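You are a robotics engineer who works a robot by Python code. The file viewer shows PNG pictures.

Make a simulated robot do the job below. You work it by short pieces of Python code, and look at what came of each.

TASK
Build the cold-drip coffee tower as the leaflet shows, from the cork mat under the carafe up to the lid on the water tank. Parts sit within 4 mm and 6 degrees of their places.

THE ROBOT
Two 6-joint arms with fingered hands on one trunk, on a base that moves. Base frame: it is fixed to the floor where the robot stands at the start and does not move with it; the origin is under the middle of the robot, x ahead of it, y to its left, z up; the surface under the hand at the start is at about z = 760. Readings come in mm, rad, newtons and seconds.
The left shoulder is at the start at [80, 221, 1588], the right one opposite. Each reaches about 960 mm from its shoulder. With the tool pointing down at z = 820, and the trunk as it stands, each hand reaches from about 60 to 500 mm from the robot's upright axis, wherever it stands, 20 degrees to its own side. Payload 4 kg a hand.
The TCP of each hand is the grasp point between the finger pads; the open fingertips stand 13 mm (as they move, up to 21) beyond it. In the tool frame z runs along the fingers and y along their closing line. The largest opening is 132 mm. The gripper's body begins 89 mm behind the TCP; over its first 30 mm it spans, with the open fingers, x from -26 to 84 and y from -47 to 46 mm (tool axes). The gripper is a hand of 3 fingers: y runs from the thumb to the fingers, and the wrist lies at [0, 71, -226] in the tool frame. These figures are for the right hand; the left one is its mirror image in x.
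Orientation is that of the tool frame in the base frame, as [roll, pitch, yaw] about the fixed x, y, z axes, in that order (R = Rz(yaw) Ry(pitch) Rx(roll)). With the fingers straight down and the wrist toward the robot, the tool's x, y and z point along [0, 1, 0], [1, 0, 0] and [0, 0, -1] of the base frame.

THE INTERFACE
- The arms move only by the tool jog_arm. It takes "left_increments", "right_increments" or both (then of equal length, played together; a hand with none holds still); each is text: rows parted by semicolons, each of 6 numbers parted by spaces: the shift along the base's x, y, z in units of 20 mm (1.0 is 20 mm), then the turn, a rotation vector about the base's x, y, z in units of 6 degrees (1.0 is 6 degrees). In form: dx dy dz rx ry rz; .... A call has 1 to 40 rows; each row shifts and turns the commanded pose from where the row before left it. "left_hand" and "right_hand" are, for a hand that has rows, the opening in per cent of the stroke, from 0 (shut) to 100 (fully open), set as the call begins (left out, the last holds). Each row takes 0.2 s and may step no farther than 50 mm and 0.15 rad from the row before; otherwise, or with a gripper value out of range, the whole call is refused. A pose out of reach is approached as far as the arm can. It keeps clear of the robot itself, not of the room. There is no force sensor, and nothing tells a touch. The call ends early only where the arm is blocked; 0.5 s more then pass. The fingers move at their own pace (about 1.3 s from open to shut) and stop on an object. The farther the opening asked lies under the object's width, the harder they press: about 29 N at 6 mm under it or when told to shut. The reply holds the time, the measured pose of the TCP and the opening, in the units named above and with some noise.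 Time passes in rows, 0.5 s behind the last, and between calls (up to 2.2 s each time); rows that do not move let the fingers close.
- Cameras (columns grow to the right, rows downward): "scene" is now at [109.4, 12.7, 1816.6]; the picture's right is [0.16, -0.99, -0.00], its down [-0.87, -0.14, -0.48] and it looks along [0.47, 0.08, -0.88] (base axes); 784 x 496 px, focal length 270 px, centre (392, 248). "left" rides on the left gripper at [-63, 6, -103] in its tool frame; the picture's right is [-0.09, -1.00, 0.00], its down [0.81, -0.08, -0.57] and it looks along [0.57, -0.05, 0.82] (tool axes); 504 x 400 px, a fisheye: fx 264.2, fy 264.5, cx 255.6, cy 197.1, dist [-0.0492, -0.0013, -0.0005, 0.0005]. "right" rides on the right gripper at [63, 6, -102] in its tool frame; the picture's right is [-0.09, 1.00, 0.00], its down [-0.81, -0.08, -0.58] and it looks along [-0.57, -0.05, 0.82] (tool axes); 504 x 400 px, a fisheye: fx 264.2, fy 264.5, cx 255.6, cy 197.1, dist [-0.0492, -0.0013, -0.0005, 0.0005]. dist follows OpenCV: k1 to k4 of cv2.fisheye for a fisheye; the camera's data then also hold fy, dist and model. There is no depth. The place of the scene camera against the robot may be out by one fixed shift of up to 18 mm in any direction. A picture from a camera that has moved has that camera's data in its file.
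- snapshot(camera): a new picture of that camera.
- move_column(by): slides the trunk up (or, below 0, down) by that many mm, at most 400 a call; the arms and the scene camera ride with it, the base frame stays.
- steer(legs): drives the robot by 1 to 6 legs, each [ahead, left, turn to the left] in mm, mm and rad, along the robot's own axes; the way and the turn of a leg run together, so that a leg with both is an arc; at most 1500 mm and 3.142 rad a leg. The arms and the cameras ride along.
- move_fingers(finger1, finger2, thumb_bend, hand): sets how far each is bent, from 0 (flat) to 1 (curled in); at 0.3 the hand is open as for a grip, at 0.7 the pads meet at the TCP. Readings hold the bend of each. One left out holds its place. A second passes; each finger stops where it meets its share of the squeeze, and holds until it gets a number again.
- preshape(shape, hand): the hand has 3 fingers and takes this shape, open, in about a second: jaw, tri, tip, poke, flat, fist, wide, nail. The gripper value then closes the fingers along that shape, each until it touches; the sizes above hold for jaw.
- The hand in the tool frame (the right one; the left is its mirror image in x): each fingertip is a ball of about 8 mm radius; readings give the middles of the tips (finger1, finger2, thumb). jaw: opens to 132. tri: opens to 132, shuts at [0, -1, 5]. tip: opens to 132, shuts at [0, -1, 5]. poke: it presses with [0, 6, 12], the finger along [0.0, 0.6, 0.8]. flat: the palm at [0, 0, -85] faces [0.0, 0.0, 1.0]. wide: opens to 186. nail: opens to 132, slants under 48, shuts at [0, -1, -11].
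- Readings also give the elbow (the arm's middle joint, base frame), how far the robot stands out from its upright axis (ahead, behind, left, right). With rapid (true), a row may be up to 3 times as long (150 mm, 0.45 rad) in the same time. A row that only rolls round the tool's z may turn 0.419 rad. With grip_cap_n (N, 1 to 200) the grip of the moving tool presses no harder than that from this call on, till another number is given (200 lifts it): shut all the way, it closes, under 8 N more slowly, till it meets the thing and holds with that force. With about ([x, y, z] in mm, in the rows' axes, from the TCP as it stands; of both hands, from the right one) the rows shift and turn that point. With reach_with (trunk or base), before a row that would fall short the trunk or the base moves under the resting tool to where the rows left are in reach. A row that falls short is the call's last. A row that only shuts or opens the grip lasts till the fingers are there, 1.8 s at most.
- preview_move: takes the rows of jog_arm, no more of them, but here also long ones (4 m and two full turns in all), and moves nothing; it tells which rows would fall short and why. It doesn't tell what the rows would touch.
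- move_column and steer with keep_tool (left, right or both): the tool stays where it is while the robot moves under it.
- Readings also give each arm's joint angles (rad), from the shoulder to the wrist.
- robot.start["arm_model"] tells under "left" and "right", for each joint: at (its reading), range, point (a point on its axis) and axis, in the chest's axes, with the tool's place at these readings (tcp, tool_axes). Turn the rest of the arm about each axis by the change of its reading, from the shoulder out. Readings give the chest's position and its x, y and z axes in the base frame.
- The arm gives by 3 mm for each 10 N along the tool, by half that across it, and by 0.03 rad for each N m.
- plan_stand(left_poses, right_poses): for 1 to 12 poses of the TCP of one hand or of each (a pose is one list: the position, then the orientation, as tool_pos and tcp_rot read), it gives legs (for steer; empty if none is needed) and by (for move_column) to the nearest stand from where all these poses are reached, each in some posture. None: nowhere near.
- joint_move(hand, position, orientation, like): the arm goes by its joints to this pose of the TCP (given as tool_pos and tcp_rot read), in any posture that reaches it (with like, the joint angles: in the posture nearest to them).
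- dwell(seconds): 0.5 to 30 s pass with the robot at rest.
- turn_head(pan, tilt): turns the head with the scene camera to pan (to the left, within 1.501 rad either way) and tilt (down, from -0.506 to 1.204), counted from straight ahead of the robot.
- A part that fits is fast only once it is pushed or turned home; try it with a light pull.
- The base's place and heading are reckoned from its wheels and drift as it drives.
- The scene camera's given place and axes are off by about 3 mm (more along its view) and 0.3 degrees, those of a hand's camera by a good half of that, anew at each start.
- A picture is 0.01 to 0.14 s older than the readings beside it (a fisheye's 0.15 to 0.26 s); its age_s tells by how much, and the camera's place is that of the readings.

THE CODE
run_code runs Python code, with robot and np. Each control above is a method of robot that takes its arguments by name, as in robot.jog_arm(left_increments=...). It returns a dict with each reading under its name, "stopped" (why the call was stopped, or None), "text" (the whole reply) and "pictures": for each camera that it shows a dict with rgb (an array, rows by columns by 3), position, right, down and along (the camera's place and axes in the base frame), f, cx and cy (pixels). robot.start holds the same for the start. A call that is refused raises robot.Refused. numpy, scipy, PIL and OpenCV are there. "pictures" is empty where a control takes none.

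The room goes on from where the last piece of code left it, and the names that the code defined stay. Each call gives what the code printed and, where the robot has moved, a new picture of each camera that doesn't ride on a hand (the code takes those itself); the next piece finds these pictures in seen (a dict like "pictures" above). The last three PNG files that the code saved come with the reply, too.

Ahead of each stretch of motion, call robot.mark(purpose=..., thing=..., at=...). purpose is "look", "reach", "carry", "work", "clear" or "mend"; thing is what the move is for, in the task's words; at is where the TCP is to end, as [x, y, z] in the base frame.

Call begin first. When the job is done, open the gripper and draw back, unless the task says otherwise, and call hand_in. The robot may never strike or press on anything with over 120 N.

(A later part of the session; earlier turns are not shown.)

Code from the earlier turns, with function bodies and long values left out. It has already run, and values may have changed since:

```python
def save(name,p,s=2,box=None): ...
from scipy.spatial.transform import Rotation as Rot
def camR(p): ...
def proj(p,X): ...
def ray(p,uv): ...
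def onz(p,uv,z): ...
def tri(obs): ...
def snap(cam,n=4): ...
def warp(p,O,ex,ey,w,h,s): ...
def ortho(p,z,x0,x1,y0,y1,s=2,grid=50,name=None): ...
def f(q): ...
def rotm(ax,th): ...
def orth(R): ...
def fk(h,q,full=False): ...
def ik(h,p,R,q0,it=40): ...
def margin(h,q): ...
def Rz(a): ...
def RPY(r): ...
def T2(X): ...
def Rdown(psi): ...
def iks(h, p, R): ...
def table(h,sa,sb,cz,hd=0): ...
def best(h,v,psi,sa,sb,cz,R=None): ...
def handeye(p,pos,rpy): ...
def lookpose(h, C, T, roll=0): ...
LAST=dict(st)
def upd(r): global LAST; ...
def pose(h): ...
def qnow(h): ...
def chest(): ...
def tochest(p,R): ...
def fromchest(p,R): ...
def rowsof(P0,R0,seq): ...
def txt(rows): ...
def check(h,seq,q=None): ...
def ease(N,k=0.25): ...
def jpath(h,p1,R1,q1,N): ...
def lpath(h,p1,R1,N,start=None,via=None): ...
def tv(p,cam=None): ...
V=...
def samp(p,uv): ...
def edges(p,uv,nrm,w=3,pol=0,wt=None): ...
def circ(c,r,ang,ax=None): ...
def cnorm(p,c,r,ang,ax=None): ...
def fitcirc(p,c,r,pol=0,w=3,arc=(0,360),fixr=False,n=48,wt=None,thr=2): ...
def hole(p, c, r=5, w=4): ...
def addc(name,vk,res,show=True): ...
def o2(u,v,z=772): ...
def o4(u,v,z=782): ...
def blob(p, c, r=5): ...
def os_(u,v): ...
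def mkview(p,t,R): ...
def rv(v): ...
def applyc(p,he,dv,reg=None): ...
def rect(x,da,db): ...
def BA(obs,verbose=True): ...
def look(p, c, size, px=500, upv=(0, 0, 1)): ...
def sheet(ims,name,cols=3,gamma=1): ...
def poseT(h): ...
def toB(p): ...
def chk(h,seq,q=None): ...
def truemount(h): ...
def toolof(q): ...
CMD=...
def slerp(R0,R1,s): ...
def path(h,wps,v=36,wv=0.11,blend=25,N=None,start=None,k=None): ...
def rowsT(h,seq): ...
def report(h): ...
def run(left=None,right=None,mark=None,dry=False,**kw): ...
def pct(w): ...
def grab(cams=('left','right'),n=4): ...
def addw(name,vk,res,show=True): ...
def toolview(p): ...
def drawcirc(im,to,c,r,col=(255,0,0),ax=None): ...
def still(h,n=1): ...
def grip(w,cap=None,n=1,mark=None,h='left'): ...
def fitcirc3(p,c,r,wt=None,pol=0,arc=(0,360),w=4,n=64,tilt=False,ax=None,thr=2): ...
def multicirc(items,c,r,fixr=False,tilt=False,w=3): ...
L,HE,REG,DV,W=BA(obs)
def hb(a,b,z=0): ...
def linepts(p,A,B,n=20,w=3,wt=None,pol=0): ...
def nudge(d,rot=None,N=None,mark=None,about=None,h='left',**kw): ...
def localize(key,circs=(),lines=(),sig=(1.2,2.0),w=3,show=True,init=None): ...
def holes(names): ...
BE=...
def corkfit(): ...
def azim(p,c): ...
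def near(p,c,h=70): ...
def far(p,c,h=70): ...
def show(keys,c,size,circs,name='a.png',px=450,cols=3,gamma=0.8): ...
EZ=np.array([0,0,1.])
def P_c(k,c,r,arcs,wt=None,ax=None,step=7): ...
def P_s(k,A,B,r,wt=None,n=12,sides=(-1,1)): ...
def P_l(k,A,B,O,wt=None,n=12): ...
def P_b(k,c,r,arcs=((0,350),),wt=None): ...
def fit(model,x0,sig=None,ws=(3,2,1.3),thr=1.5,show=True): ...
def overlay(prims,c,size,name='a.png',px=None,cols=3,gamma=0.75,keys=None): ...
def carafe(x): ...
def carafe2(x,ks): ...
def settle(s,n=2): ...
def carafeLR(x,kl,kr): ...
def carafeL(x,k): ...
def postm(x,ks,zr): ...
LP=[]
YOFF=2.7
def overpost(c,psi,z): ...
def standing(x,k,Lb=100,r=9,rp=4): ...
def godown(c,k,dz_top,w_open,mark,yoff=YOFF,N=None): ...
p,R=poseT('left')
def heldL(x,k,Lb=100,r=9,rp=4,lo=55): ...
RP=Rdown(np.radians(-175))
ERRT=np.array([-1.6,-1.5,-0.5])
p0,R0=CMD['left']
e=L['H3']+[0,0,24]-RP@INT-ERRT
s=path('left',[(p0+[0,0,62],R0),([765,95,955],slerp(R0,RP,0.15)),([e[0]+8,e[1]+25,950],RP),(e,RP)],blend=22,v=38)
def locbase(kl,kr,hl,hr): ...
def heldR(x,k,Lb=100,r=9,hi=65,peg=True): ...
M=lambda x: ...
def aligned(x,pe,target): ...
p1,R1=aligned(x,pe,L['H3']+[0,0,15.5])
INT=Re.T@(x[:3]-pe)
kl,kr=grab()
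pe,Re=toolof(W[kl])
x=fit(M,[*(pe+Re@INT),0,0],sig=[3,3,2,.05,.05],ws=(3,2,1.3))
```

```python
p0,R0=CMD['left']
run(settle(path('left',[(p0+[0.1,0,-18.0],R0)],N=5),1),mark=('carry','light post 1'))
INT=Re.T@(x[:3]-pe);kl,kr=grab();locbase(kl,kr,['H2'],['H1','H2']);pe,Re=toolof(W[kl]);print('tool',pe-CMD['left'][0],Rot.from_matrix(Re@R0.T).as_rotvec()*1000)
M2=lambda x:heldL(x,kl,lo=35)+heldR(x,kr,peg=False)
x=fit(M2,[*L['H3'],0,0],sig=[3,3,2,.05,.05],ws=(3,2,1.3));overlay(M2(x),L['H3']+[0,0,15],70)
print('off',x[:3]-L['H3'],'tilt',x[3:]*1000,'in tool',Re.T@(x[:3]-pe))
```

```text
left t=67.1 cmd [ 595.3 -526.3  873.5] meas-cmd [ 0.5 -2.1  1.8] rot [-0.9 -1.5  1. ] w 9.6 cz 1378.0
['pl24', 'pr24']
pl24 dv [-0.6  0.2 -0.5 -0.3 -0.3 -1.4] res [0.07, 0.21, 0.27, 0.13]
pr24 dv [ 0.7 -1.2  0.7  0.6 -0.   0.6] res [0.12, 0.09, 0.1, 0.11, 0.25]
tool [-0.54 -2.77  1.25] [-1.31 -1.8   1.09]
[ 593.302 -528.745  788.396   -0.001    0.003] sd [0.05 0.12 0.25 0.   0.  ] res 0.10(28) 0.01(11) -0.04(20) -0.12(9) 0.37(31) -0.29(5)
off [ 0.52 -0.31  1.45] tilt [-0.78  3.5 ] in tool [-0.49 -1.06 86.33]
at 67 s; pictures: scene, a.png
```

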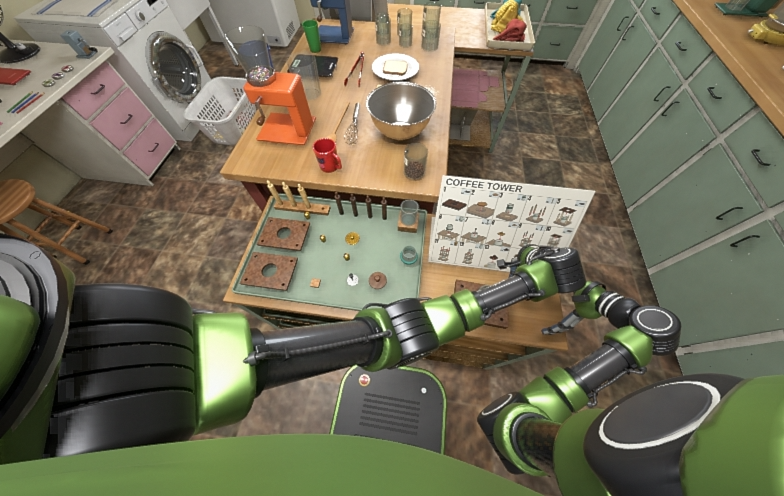

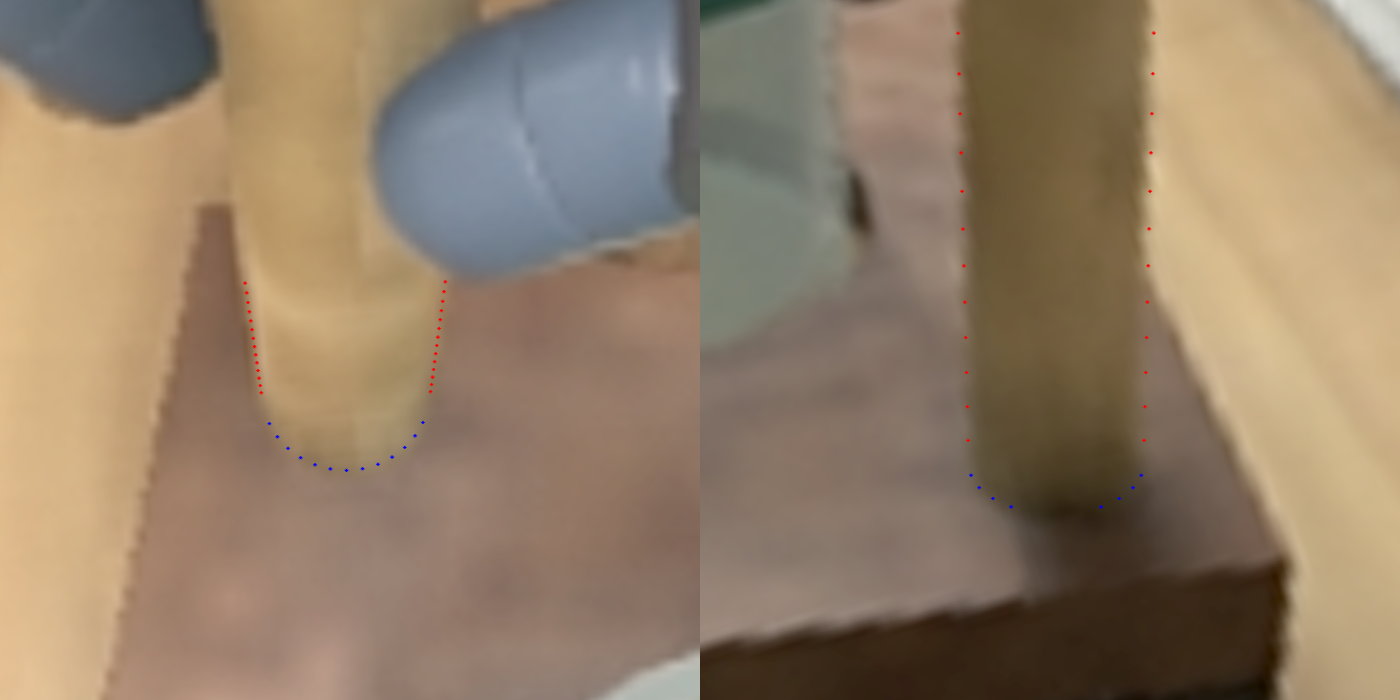

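```python
def leave(g,Rg,via,rise,w,mark_clear,mark_reach,v=38):
    p0,R0=CMD['left']
    grip(w,mark=mark_clear)
    wps=[(p0+[0,0,rise],R0)]+[(np.array(q,float),slerp(R0,Rg,f)) for q,f in via]+[(g,Rg)]
    return run(settle(path('left',wps,blend=20,v=v)),mark=mark_reach)
ERR=np.array([-1.0,0.6,0])
YOFF=1.5
grip(36,mark=('clear','light post 1'))
kl,kr=grab();locbase(kl,kr,['H2'],['H1','H2'])
def standingR(x,k,Lb=100,r=9,rp=4.2,hi=65):
    c=np.array(x[:3]);ax=np.array([x[3],x[4],1]);ax/=np.linalg.norm(ax);A=azim(W[k],c)
    return [P_s(k,c+ax*3,c+ax*hi,r,None,16)]
M3=lambda x:heldL(x,kl,lo=60)[::2]+heldL(x,kl)[3:]+standingR(x,kr)
x=fit(M3,[*L['H3'],0,0],sig=[3,3,2,.05,.05],ws=(3,2,1.3));overlay(M3(x),L['H3']+[0,0,70],150)
print('off',x[:3]-L['H3'],'tilt',x[3:]*1000)
```

```text
left t=68.7 cmd [ 595.3 -526.3  873.5] meas-cmd [ 1.2 -3.  -1.6] rot [1.9 0.8 3. ] w 37.1 cz 1377.8
['pl25', 'pr25']
pl25 dv [-0.5 -1.5 -1.3 -2.  -0.4 -3. ] res [0.08, 0.2, 0.26, 0.18]
pr25 dv [ 0.5 -1.   0.9  0.4 -0.1  0.7] res [0.12, 0.06, 0.12, 0.14, 0.21]
[ 593.375 -528.787  788.066   -0.004    0.   ] sd [0.07 0.31 0.32 0.   0.  ] res 0.18(26) 0.04(20) -0.21(7) 0.34(31)
off [ 0.6  -0.35  1.12] tilt [-4.09  0.29]
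at 69 s; pictures: scene, a.png
```

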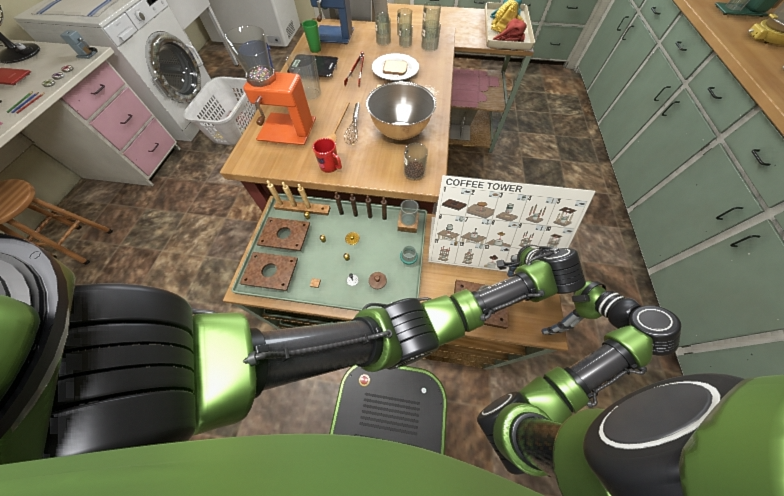

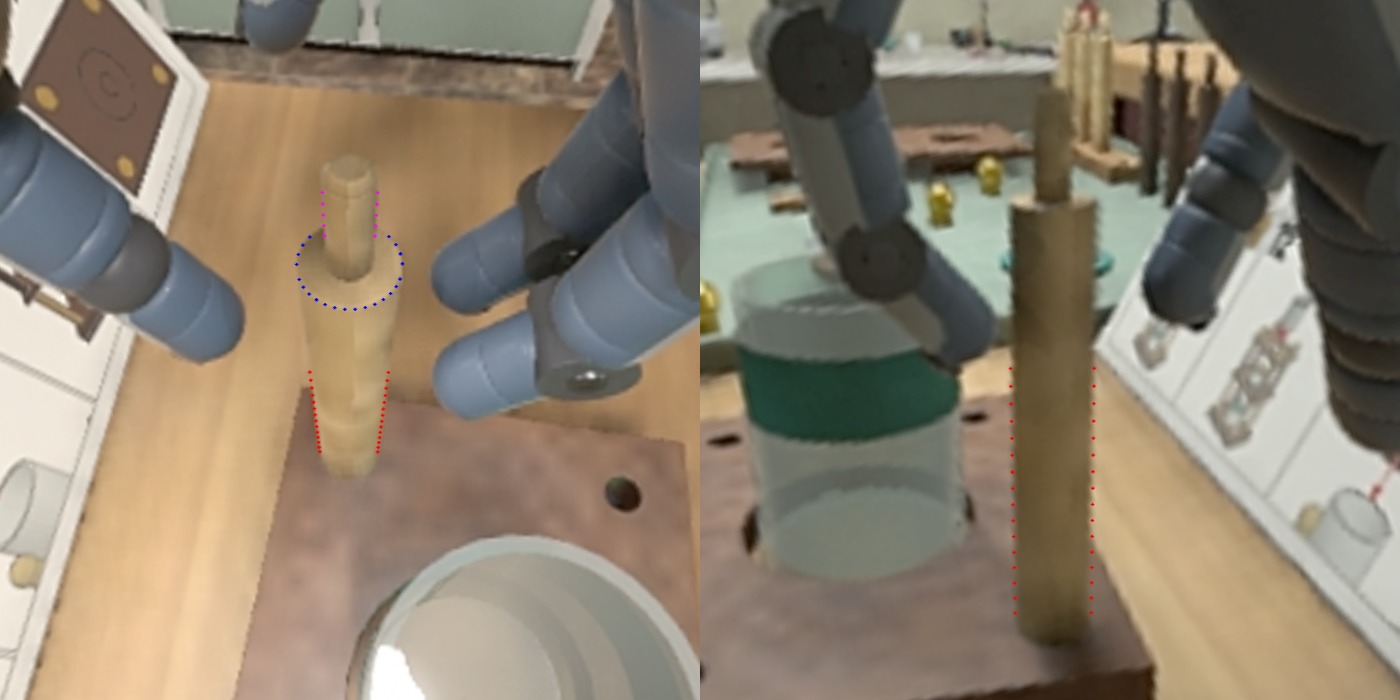

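```python
POSTS={'H3':x.copy()}
def to_light(i,psi):
    global kl,x,pe,Re
    p0,R0=CMD['left'];g,Rg=overpost(LP[i]+[-0.8,0.2],psi,932)
    s=path('left',[(p0+[0,0,72],R0),(g,Rg)],blend=20,v=38);print(np.round([p for p,R in s[:6]]))
    run(settle(s),mark=('reach','light post %d'%(i+1)))
    kl,=grab(('left',))
    x=fit(lambda x:standing(x,kl),[*LP[i],786],sig=[3,3,1.5],ws=(3,2,1.3));overlay(standing(x,kl),[*LP[i],880],120,px=600)
    pe,Re=toolof(W[kl]);print('in tool',Re.T@(x-pe),pe-CMD['left'][0])
to_light(1,-133)
```

```text
[[ 595. -526.  881.]
 [ 595. -526.  901.]
 [ 596. -525.  933.]
 [ 603. -503.  945.]
 [ 615. -468.  944.]
 [ 626. -433.  944.]]
left t=74.1 cmd [828.9 179.2 932. ] meas-cmd [ 0.1 -0.6 -1.4] rot [-2.8  6.7  0.9] w 37.4 cz 1377.7
['pl26']
[829.447 178.072 779.932] sd [0.28 0.22 1.  ] res 0.12(16) -0.05(15) 0.35(6) -0.10(14) 1.58(6)
in tool [  1.04   0.11 151.69] [ 0.94  0.3  -0.38]
at 74 s; pictures: scene, a.png
```

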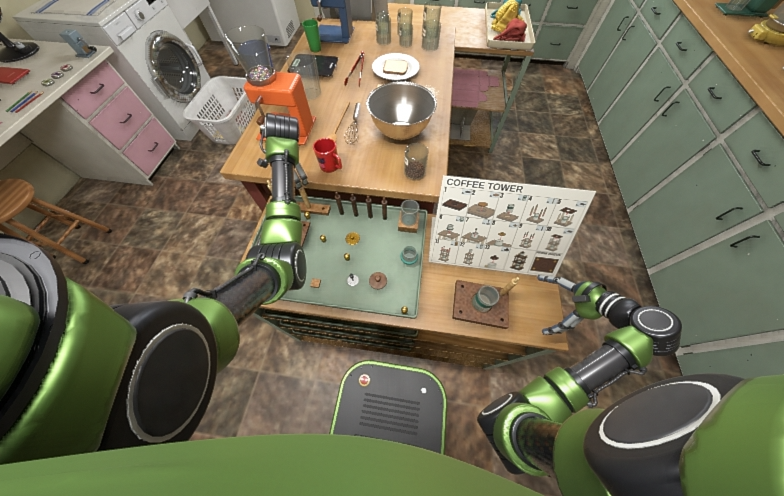

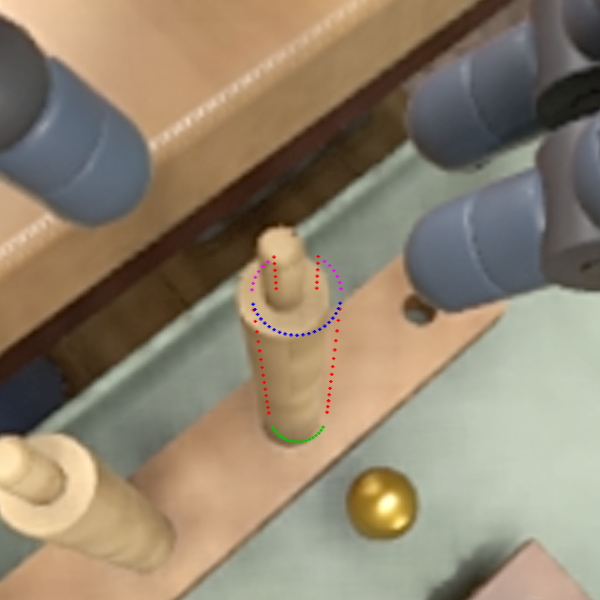

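```python
def score(prims):
    S=0;n=0
    for pr in prims:
        p=W[pr['k']];samp(V[pr['k']],np.zeros((1,2)));p['_sp']=V[pr['k']]['_sp'];p['_id']=V[pr['k']]['_id']
        uv=proj(p,pr['X']);t=proj(p,pr['X']+pr['T'])-uv;nn=np.stack([t[:,1],-t[:,0]],1);nn/=np.linalg.norm(nn,axis=1,keepdims=True)
        if pr['wt'] is not None: nn*=np.sign(((proj(p,pr['X']+0.1*pr['O'])-uv)*nn).sum(1))[:,None]
        g=samp(p,uv+0.9*nn)-samp(p,uv-0.9*nn);s=np.linalg.norm(g,axis=1) if pr['wt'] is None else np.maximum(g@np.array(pr['wt'],float),0)
        S+=np.sqrt(np.minimum(s,60)).sum();n+=len(s)
    return S/n
def coarse(model,x0,rng=5,step=0.7,idx=(0,1)):
    import itertools
    x0=np.array(x0,float);best_=(-1,x0);rs=rng if np.ndim(rng) else [rng]*len(idx)
    for d in itertools.product(*[np.arange(-r,r+1e-6,step) for r in rs]):
        y=x0.copy();y[list(idx)]+=d;s=score(model(y))
        if s>best_[0]: best_=(s,y)
    return best_[1]
def fitstanding(k,c,z0,Lb=100):
    Mx=lambda x:standing(x,k,Lb);x=fit(Mx,coarse(Mx,[*c,z0]),sig=[3,3,1.0],ws=(2,1.3));overlay(Mx(x),[*c,z0+Lb-10],120,px=600)
    pe,Re=toolof(W[k]);print('in tool',Re.T@(x-pe),pe-V[k]['cmd'][0]);return x
x=fitstanding(kl,LP[1],786)
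```

```text
[828.999 181.702 786.116] sd [0.14 0.11 0.51] res 0.28(26) 0.16(21) 0.25(12) -0.26(17) -0.20(12)
in tool [ -1.78  -2.19 145.5 ] [ 0.94  0.3  -0.38]
at 74 s; pictures: a.png
```

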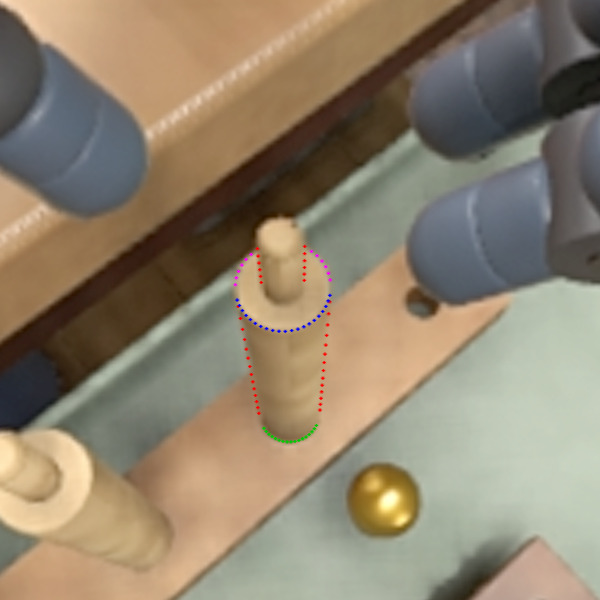

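```python
def take_post(xs,k,name,dz=86,Lb=100):
    global INT,AXT
    godown(xs,k,dz,36,('reach',name))
    p,R=poseT('left');assert Rot.from_matrix(R@CMD['left'][1].T).magnitude()<0.016 and abs(p[2]-CMD['left'][0][2])<4
    grip(0,cap=10,n=2);assert 5<LAST['left_width']<14
    kk,=grab(('left',));pe,Re=toolof(W[kk]);Mx=lambda x:heldL(x,kk,Lb,lo=35)
    x=fit(Mx,[*(pe+Re@[-0.5,1,dz]),0,0],sig=[3,3,1,.05,.05],ws=(3,2,1.3))
    INT=Re.T@(x[:3]-pe);AXT=Re.T@[x[3],x[4],1];print('in tool',INT,AXT*1000);return x
def carry_post(target,name,wps,psi=-175,pre=0.025,lift=62,hov=23):
    p0,R0=CMD['left'];R=Rdown(np.radians(psi))@rotm([1,0,0],-pre)
    It=np.array([-0.6,1.2-pre*82,INT[2]]);e=target+[0,0,hov]-R@It-ERRT
    s=path('left',[(p0+[0,0,lift],R0)]+[(np.array(q(e) if callable(q) else q,float),slerp(R0,R,f)) for q,f in wps]+[(e,R)],blend=20,v=38)
    run(settle(s),mark=('carry',name));return It
def see_post(hole_,hl,hr,It,peg=True,Lb=100,c0=None):
    global kl,kr,pe,Re
    kl,kr=grab();locbase(kl,kr,hl,hr);pe,Re=toolof(W[kl]);print('tool',pe-CMD['left'][0],Rot.from_matrix(Re@CMD['left'][1].T).as_rotvec()*1000)
    Mx=lambda x:heldL(x,kl,Lb,lo=35)+heldR(x,kr,Lb,peg=peg)
    top=pe+Re@[-0.6,1.2,5]
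    def Mc(y):
        ax=top-np.array([y[0],y[1],y[2]]);return Mx([y[0],y[1],y[2],ax[0]/ax[2],ax[1]/ax[2]])
    y=coarse(Mc,pe+Re@It,rng=3.5,step=0.7);ax=top-y
    x=fit(Mx,[*y,ax[0]/ax[2],ax[1]/ax[2]],sig=[3,3,1,.05,.05],ws=(2.5,1.5,1.3));overlay(Mx(x)+[P_c(k,hole_,5.25,[(0,350)],step=20) for k in (kl,kr)],hole_+[0,0,45],140)
    print('off',x[:3]-hole_,'tilt',x[3:]*1000,'in tool',Re.T@(x[:3]-pe));return x
print((Rdown(np.radians(-175))@rotm([1,0,0],-0.025))[:,2])
ERRT=np.array([-0.8,-2.5,-0.8])
take_post(x,kl,'light post 2')
It=carry_post(L['H2'],'light post 2',[([765,150,965],0.15),(lambda e:[e[0]+5,e[1]+15,978],1)])
x=see_post(L['H2'],[],['H1','H2'],It)
```

```text
[-0.02 -0.   -1.  ]
left t=75.6 cmd [829.9 183.4 872.5] meas-cmd [-0.8  0.1 -1.5] rot [-2.8  6.7  0.9] w 37.4 cz 1377.7
left t=77.4 cmd [829.9 183.4 872.5] meas-cmd [-0.9 -0.1 -1.8] rot [-2.8  6.7  0.9] w 10.1 cz 1377.7
['pl27']
[828.36  180.342 784.216   0.015   0.02 ] sd [0.11 0.1  0.37 0.   0.  ] res 0.17(21) -0.01(13) 0.03(22) -0.12(10)
in tool [ 0.97  3.33 85.32] [   -5.12   -17.88 -1000.12]
left t=83.6 cmd [ 510.9 -523.2  896.1] meas-cmd [-0.5 -1.8 -0.1] rot [ 2.  -0.2  6. ] w 10.0 cz 1378.3
['pl28', 'pr28']
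pl28 dv [-1.4 -0.5  0.5  0.1  1.   0.8] res [0.09, 0.14, 0.33]
pr28 dv [ 0.3 -0.9  1.   0.3 -0.1  0.1] res [0.1, 0.12, 0.19, 0.08, 0.21]
tool [-0.98 -3.51  0.23] [4.64 1.13 7.45]
[ 507.481 -526.222  811.187    0.007   -0.015] sd [0.05 0.09 0.15 0.   0.  ] res 0.01(26) 0.01(13) -0.07(20) 0.07(9) 0.31(31) -0.00(8) -0.82(6)
off [-1.3  -0.96 24.24] tilt [  6.85 -15.08] in tool [-0.36  0.21 85.14]
at 84 s; pictures: scene, a.png
```

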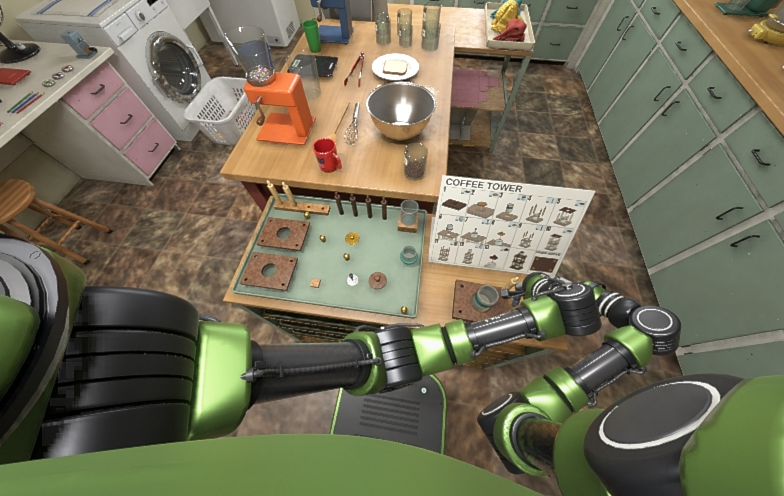

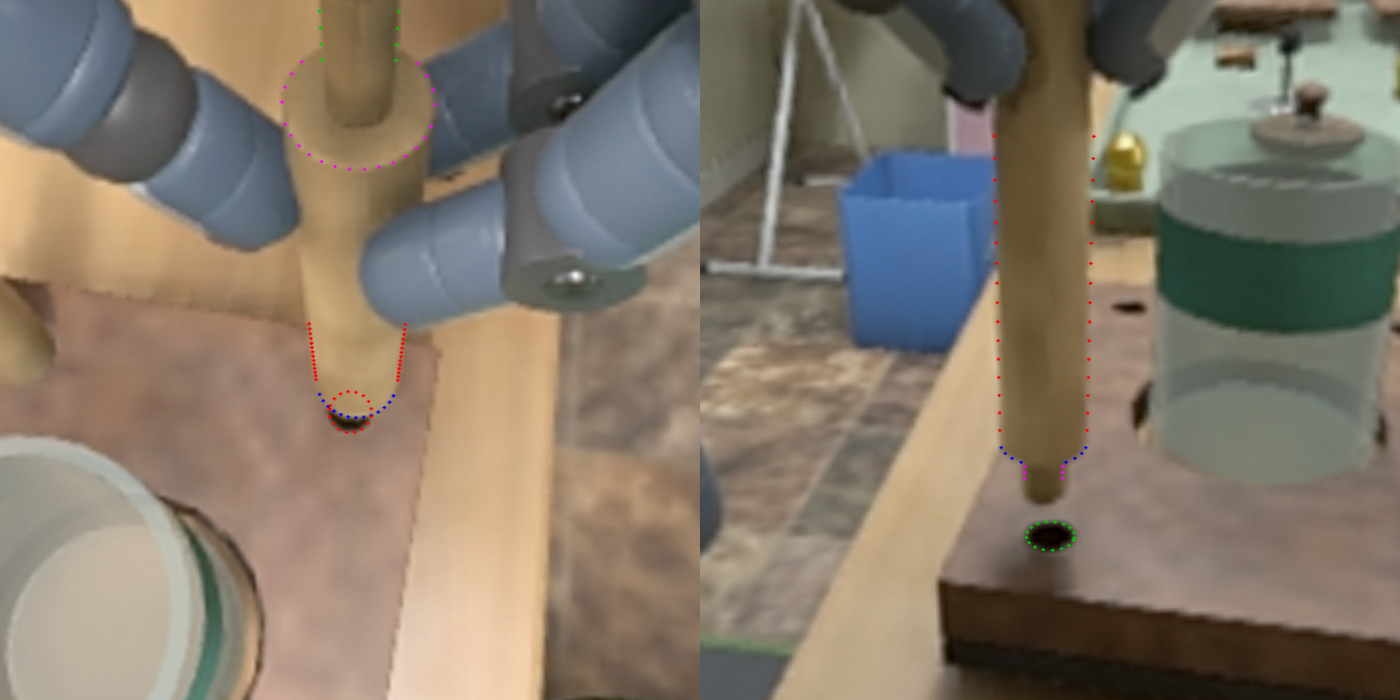

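```python
def insert(x,pe,target,mid,end,mark,n1=3,n2=5):
    p1,R1=aligned(x,pe,target+[0,0,mid]);p2=p1+[0,0,end-mid]
    s=path('left',[(p1,R1)],N=n1,k=0.3);s+=path('left',[(p2,R1)],N=n2,start=(p1,R1),k=0.35)
    return run(settle(s,1),mark=mark)
def seated(hole_,hl,hr,It,Lb=100):
    global kl,kr
    kl,kr=grab();locbase(kl,kr,hl,hr);pe,Re=toolof(W[kl]);print('tool',pe-CMD['left'][0],Rot.from_matrix(Re@CMD['left'][1].T).as_rotvec()*1000)
    Mx=lambda x:heldL(x,kl,Lb,lo=35)+heldR(x,kr,Lb,peg=False);c=pe+Re@It
    x=fit(Mx,[hole_[0],hole_[1],c[2],0,0],sig=[3,3,1,.05,.05],ws=(3,2,1.3));overlay(Mx(x),hole_+[0,0,45],140,name='b.png',px=500)
    print('off',x[:3]-hole_,'tilt',x[3:]*1000,'in tool',Re.T@(x[:3]-pe));return x
It=Re.T@(x[:3]-pe)
insert(x,pe,L['H2'],17,0.2,('carry','light post 2'))
x=seated(L['H2'],[],['H1'],It)
if x[2]-L['H2'][2]<2.3 and np.abs(x[3:]).max()<0.02:
    POSTS['H2']=x.copy();grip(36,mark=('clear','light post 2'))
    p0,R0=CMD['left'];g,Rg=overpost([827.3,236.0],-131,932)
    run(settle(path('left',[(p0+[0,0,72],R0),(g,Rg)],blend=20,v=38)),mark=('reach','light post 3'))
    kl,=grab(('left',));x=fitstanding(kl,[827.3,236],786)
```

```text
left t=85.5 cmd [ 511.6 -521.   872. ] meas-cmd [-1.3 -2.9  2.2] rot [-0.  -3.9  5.1] w 10.0 cz 1377.6
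['pl29', 'pr29']
pl29 dv [-0.4  0.1 -0.3  0.2  0.1 -2.1] res [0.09, 0.1, 0.24]
pr29 dv [ 0.5 -1.   0.8  0.6 -0.1  0.2] res [0.1, 0.14, 0.16, 0.19]
tool [-0.99 -1.76  0.54] [ 0.56 -3.4   3.39]
[ 508.55  -525.523  788.449    0.006    0.027] sd [0.06 0.16 0.21 0.   0.  ] res -0.01(26) 0.17(11) 0.17(21) 0.17(9) 0.35(32) 0.17(6)
off [-0.23 -0.26  1.5 ] tilt [ 5.56 27.44] in tool [ 1.26  0.98 84.17]
at 86 s; pictures: scene, b.png
```

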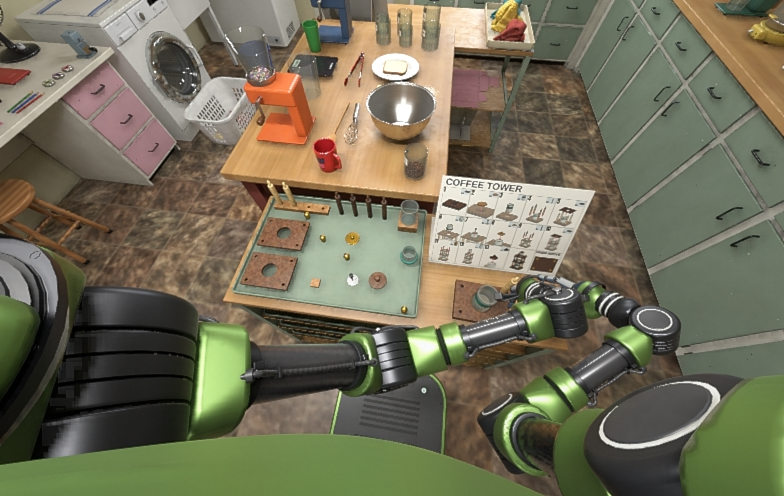

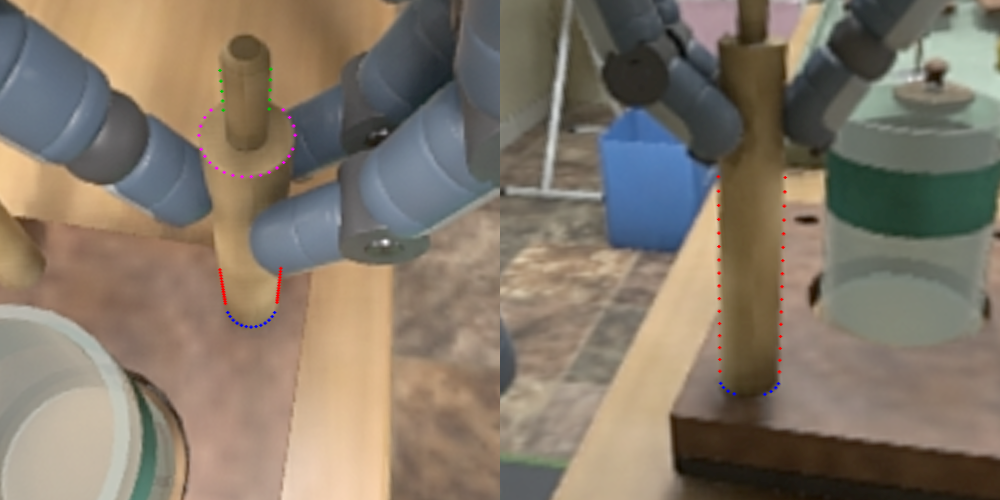

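```python
k1,k2='pl28','pl29'
ims=[look(toolview(V[k]),[0,0,40],110,500,upv=(0,0,-1))[0] for k in (k1,k2)]
ims.append(np.clip(128+2*(ims[0].astype(int)-ims[1]),0,255).astype(np.uint8))
grip(36,mark=('clear','light post 2'))
kl,kr=grab();locbase(kl,kr,[],['H1'])
M3=lambda x:heldL(x,kl,lo=60)+standingR(x,kr)+[P_c(kr,np.array(x[:3])+100*np.array([x[3],x[4],1]),9,near(W[kr],x[:3],70))]
x=fit(M3,[*L['H2'],0,0],sig=[3,3,2,.05,.05],ws=(3,2,1.3));overlay(M3(x),L['H2']+[0,0,70],150)
print('off',x[:3]-L['H2'],'tilt',x[3:]*1000,toolof(W[kl])[0]-CMD['left'][0]);sheet(ims,'b.png');save('l.png',V['pl28'],2.5)
```

```text
left t=86.7 cmd [ 511.6 -521.   872. ] meas-cmd [ 0.1 -2.  -0.7] rot [ 1.8 -1.7  5. ] w 37.6 cz 1377.4
['pl30', 'pr30']
pl30 dv [-0.9 -0.5 -0.5 -0.2  1.1 -0.2] res [0.18, 0.07, 0.48]
pr30 dv [ 0.4 -0.9  1.   0.4 -0.1  0.7] res [0.12, 0.25, 0.18, 0.16]
[ 508.6   -524.897  789.348    0.001    0.001] sd [0.07 0.19 0.08 0.   0.  ] res 0.21(28) -0.21(13) 0.41(20) 0.03(10) 0.25(31) -0.02(13)
off [-0.19  0.37  2.4 ] tilt [1.43 1.23] [-0.89 -2.35 -2.34]
at 87 s; pictures: scene, a.png, b.png, l.png
```

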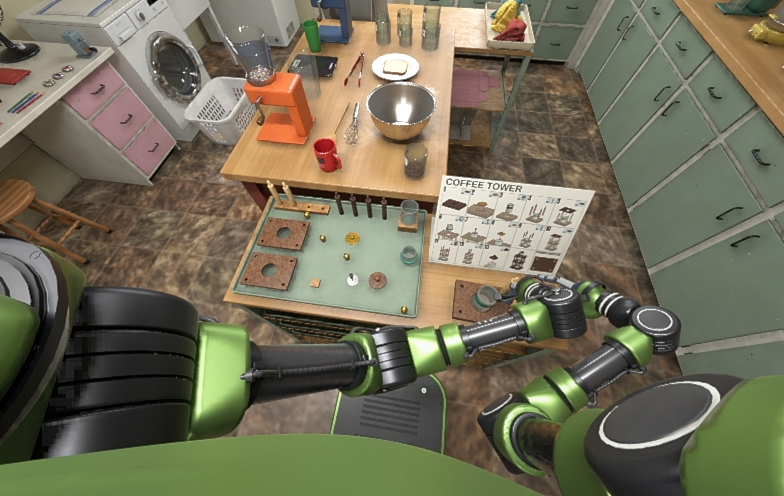

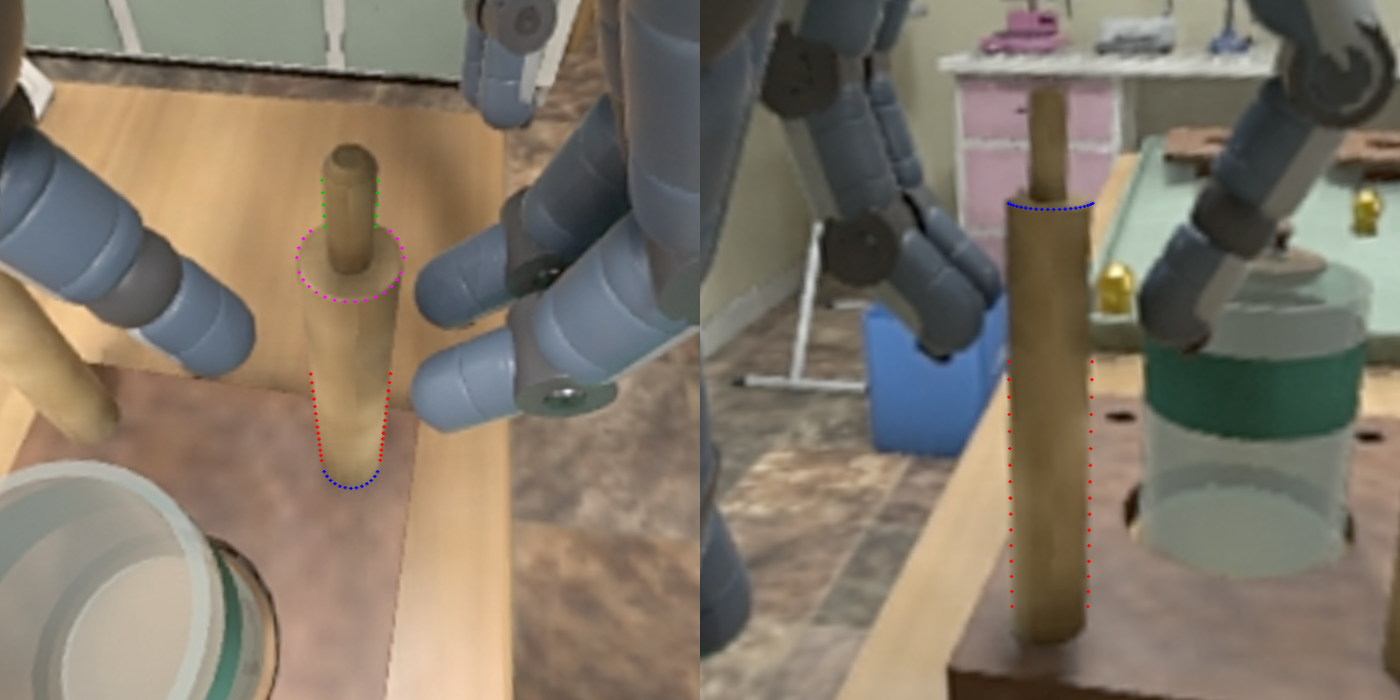

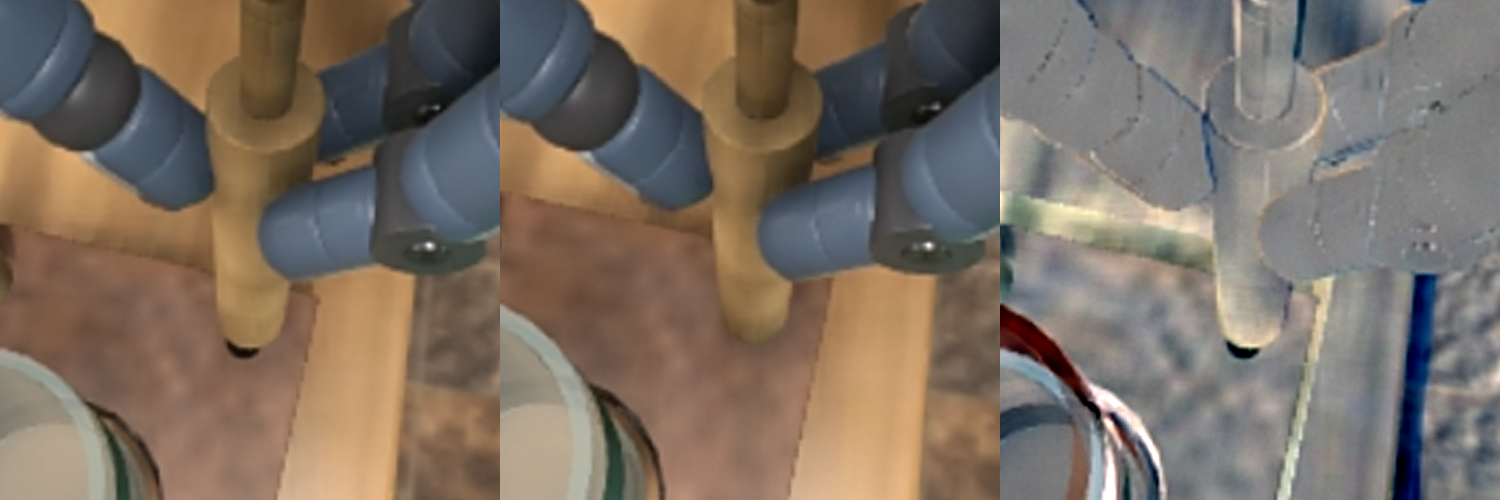

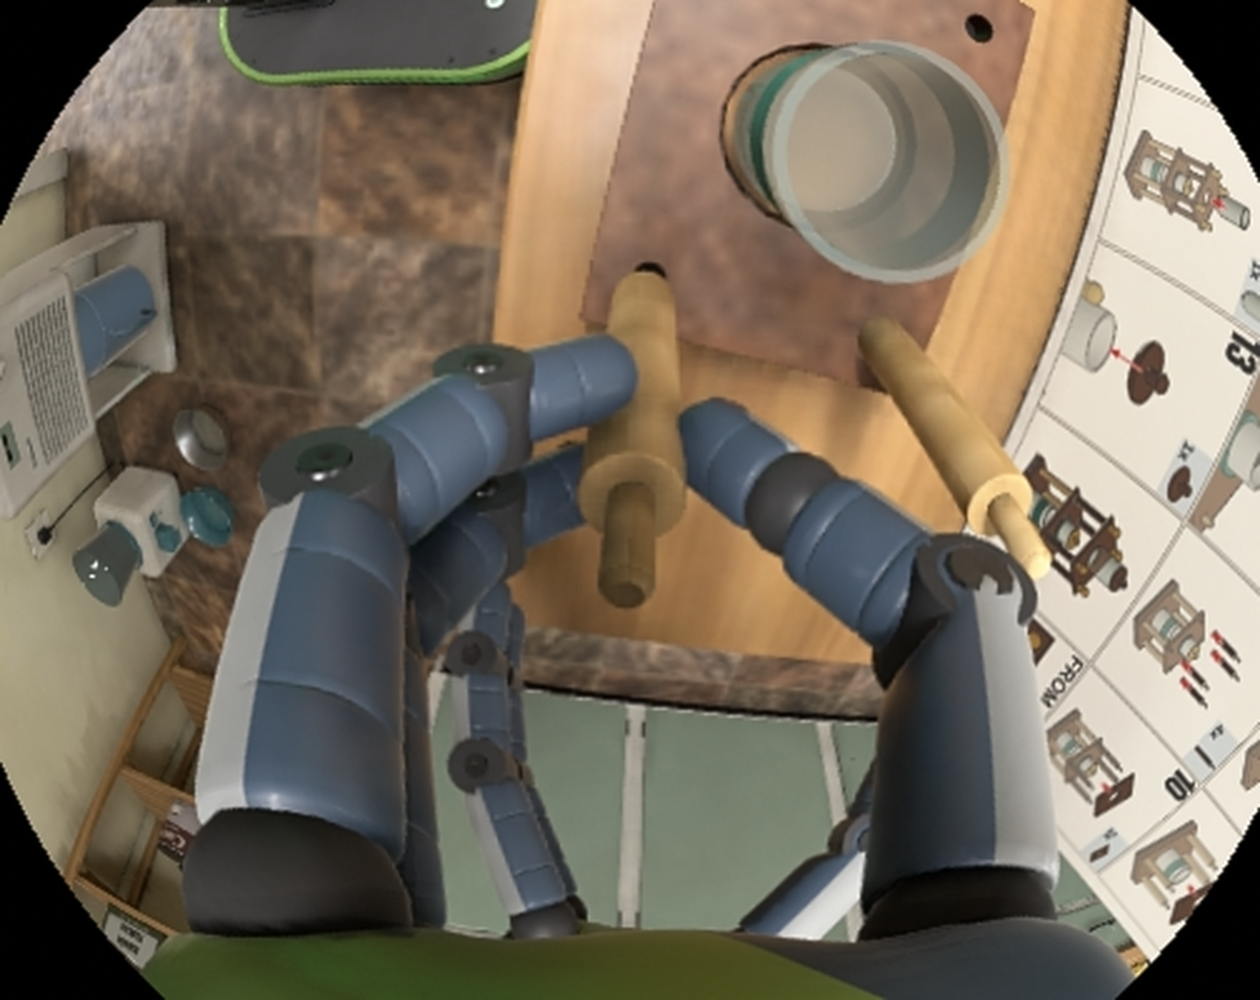

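```python
def fullpost(x,kl,kr,bottomR=True):
    c=np.array(x[:3]);ax=np.array([x[3],x[4],1]);ax/=np.linalg.norm(ax);Lb=x[5];r=x[6];A=azim(W[kr],c)
    return heldL(x,kl,Lb,r,4.2,lo=35)+[P_s(kr,c+ax*3,c+ax*65,r,None,16),P_c(kr,c+ax*Lb,r,[(A-60,A+60)],None,ax,8)]+([P_c(kr,c,r,[(A-75,A-30),(A+30,A+75)] if bottomR==1 else [(A-60,A+60)],None,ax,8)] if bottomR else [])
for a,b,x0,br in (('pl22','pr22',[595.7,-530,809.3,-.03,0],1),('pl23','pr23',[592.7,-528.4,803.5,0,0],1),('pl28','pr28',[507.5,-526.2,811.2,.007,-.01],1),('pl25','pr25',[593.4,-528.8,787,0,0],2),('pl30','pr30',[508.6,-525,787,0,0],2)):
    y=fit(lambda x:fullpost(x,a,b,br),[*x0,101.5,9],sig=[3,3,3,.05,.05,3,.3],ws=(3,2,1.3));print('   top',y[2]+y[5])
ims=[]
for k,h in (('pr30','H2'),('pr30','H3'),('pr28','H2')):
    c=L[h]+[0,0,5 if k=='pr30' else 18];im,to,_=look(W[k],c,40,500);im=(255*(im/255.)**0.6).astype(np.uint8)
    drawcirc(im,to,L[h],9);ims.append(im)
sheet(ims,'a.png')
```

```text
Traceback (most recent call last):
  File "code55", line 6, in <module>
    y=fit(lambda x:fullpost(x,a,b,br),[*x0,101.5,9],sig=[3,3,3,.05,.05,3,.3],ws=(3,2,1.3));print('   top',y[2]+y[5])
  File "code32", line 30, in fit
    o=least_squares(f,x,loss='soft_l1',f_scale=1,x_scale=np.minimum(sig,1));x=o.x
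  File "code32", line 28, in f
    o=[((proj(W[pr['k']],pr['X'][m])-e)*nn).sum(1) for pr,(m,e,nn) in zip(model(y),D)]
                         ~~~~~~~^^^
IndexError: boolean index did not match indexed array along axis 0; size of axis is 14 but size of corresponding boolean axis is 15
at 87 s; pictures: none, as the robot has not moved
```

```python
def P_c(k,c,r,arcs,wt=None,ax=None,step=7):
    ang=np.radians(np.concatenate([np.linspace(*a,max(4,int((a[1]-a[0])/step+0.013))) for a in arcs]))
    X=circ(c,r,ang,ax);return dict(k=k,X=X,T=circ(c,r,ang+1e-3,ax)-X,O=(X-c)/r,wt=wt)
for a,b,x0,br in (('pl22','pr22',[595.7,-530,809.3,-.03,0],1),('pl23','pr23',[592.7,-528.4,803.5,0,0],1),('pl28','pr28',[507.5,-526.2,811.2,.007,-.01],1),('pl25','pr25',[593.4,-528.8,787,0,0],2),('pl30','pr30',[508.6,-525,787,0,0],2)):
    y=fit(lambda x:fullpost(x,a,b,br),[*x0,101.5,9],sig=[3,3,3,.05,.05,3,.3],ws=(3,2,1.3));print('   top',y[2]+y[5])
ims=[]
for k,h in (('pr30','H2'),('pr30','H3'),('pr28','H2')):
    c=L[h]+[0,0,5 if k=='pr30' else 18];im,to,_=look(W[k],c,40,500);im=(255*(im/255.)**0.6).astype(np.uint8)
    drawcirc(im,to,L[h],9);ims.append(im)
sheet(ims,'a.png')
```

```text
[ 595.847 -529.863  808.904   -0.034    0.012  102.578    8.811] sd [0.05 0.1  0.16 0.   0.   0.19 0.03] res -0.05(18) -0.09(11) -0.02(22) 0.64(9) 0.06(29) 0.11(15) 0.09(10)
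   top 911.4812752333424
[ 592.805 -528.449  803.609    0.001    0.011  102.228    8.877] sd [0.05 0.1  0.19 0.   0.   0.22 0.03] res -0.08(21) 0.04(12) 0.06(19) 0.40(7) 0.08(30) 0.06(14) -0.05(9)
   top 905.836620888916
[ 507.434 -526.163  810.937    0.007   -0.007  101.551    8.899] sd [0.05 0.09 0.15 0.   0.   0.17 0.03] res -0.09(27) 0.05(13) 0.03(19) 0.59(9) 0.17(31) -0.11(15) -0.02(10)
   top 912.4876280760961
[ 593.314 -528.738  787.523   -0.004    0.01   101.955    8.785] sd [0.05 0.13 0.15 0.   0.   0.18 0.03] res 0.04(28) 0.04(11) -0.02(20) 0.62(7) 0.10(30) -0.02(14) 0.04(11)
   top 889.4784076083349
[ 508.498 -525.035  787.531    0.001    0.005  102.419    8.774] sd [0.06 0.12 0.15 0.   0.   0.24 0.03] res -0.15(28) 0.05(12) 0.15(22) 0.55(10) 0.03(32) 0.57(15) 0.05(13)
   top 889.9492925515092
at 87 s; pictures: a.png
```

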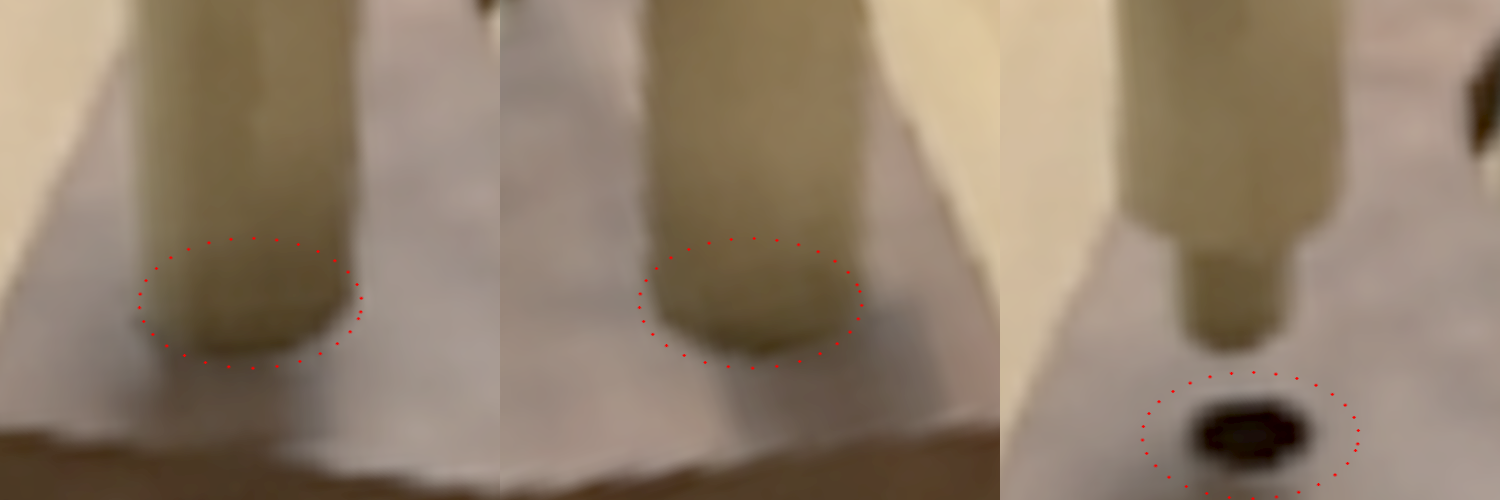

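```python
POSTS['H2']=np.array([508.55,-525.0,787,0,0]);LB=101.4
p0,R0=CMD['left'];ERR=np.array([-0.5,0.3,-0.5]);g,Rg=overpost([827.6,236.3],-131,933)
run(settle(path('left',[(p0+[0,0,76],R0),(g,Rg)],blend=20,v=38)),mark=('reach','light post 3'))
kl,=grab(('left',));x=fitstanding(kl,[827.6,236.3],785,LB)
```

```text
left t=92.6 cmd [829.1 237.1 933.5] meas-cmd [ 1.2 -2.7 -3.1] rot [-3.2 -1.2  2. ] w 38.3 cz 1378.8
['pl31']
[827.765 236.61  781.744] sd [0.15 0.1  0.52] res 0.31(25) -0.01(20) 0.00(12) -0.06(16) -0.22(11)
in tool [ -2.92  -1.42 148.37] [ 0.07 -2.86 -3.38]
at 93 s; pictures: scene, a.png
```

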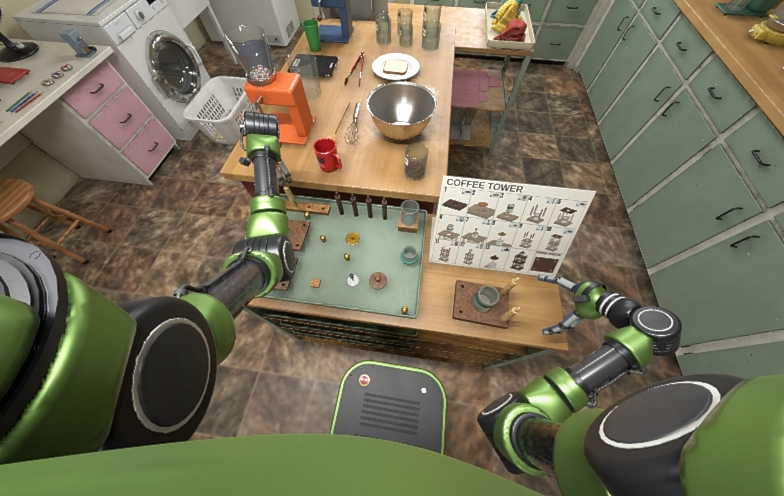

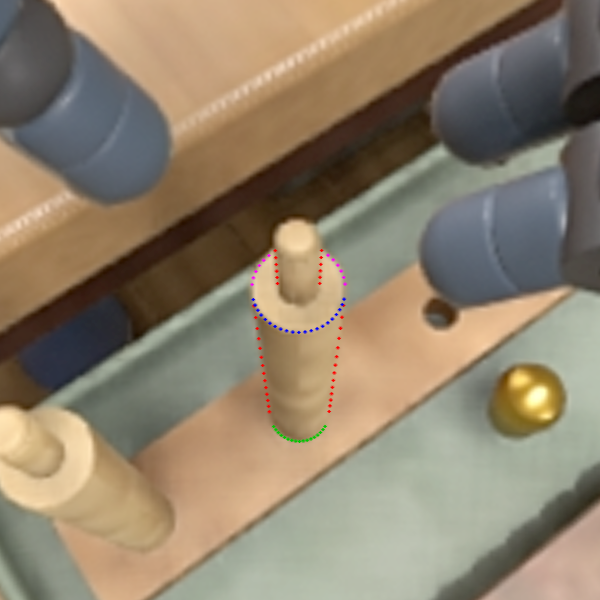

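```python
CAR=np.array([554.1,-464.65,856.0])
y=fit(lambda y:[P_c(k,y[:3],y[3],[(0,355)],None) for k in ('pl28','pl30','pl22')]+[P_c('pl19',y[:3],y[3],[(50,130),(230,310)])],[*CAR,29],sig=[2,2,3,1]);CAR=y[:3].copy();CARR=y[3]
def locbase(kl,kr,hl,hr):
    localize(kl,holes(hl)+[(CAR,CARR,None,[(0,355)])],[BE['left'],BE['front'],BE['back'],BE['right']]);localize(kr,holes(hr),[BE['front'],BE['back'],BE['right']])
take_post(x,kl,'light post 3',dz=87,Lb=LB)
It=carry_post(L['H4'],'light post 3',[([770,205,955],0.15),(lambda e:[e[0]+10,e[1]+35,953],1)],pre=0.02)
x=see_post(L['H4'],['H1'],['H1','H4'],It,Lb=LB);save('l.png',V[kl],2)
```

```text
[ 554.236 -464.88   857.805   28.996] sd [0.03 0.03 0.07 0.03] res -0.08(48) -0.01(50) 0.24(32) -0.28(21)
left t=94.1 cmd [829.5 241.5 872.1] meas-cmd [ 1.4 -2.4 -1.3] rot [-1.5 -2.7  2. ] w 38.3 cz 1378.9
left t=95.8 cmd [829.5 241.5 872.1] meas-cmd [ 1.3 -2.6 -1.6] rot [-1.5 -2.7  2. ] w 12.2 cz 1378.8
['pl32']
[830.066 238.115 782.834  -0.02    0.007] sd [0.24 0.18 0.44 0.   0.  ] res -0.28(16) 0.11(10) -0.01(22) 0.31(6)
in tool [ 1.65  0.73 87.16] [  -17.74     8.73 -1000.02]
left t=101.1 cmd [ 599.6 -402.2  897.9] meas-cmd [ 0.4 -3.4  0.1] rot [2.6 4.8 6. ] w 10.5 cz 1378.9
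['pl33', 'pr33']
pl33 dv [ 0.4  0.9  1.5 -0.6  0.5 -0. ] res [0.08, 0.27, 0.29, 0.19, 0.3, 0.38]
pr33 dv [ 0.5 -0.6  0.5  0.8  0.3  0.6] res [0.11, 0.1, 0.14, 0.2, 0.21]
tool [ 1.07 -2.02 -0.48] [2.59 6.35 4.63]
[ 602.661 -400.035  813.346   -0.037   -0.026] sd [0.1  0.19 0.27 0.   0.  ] res -0.05(18) -0.18(7) -0.12(12) 0.16(9) -0.41(22) 0.18(6) 0.56(5)
off [ 5.19  4.16 26.4 ] tilt [-36.75 -25.81] in tool [-3.7  -4.54 83.99]
at 101 s; pictures: scene, a.png, l.png
```

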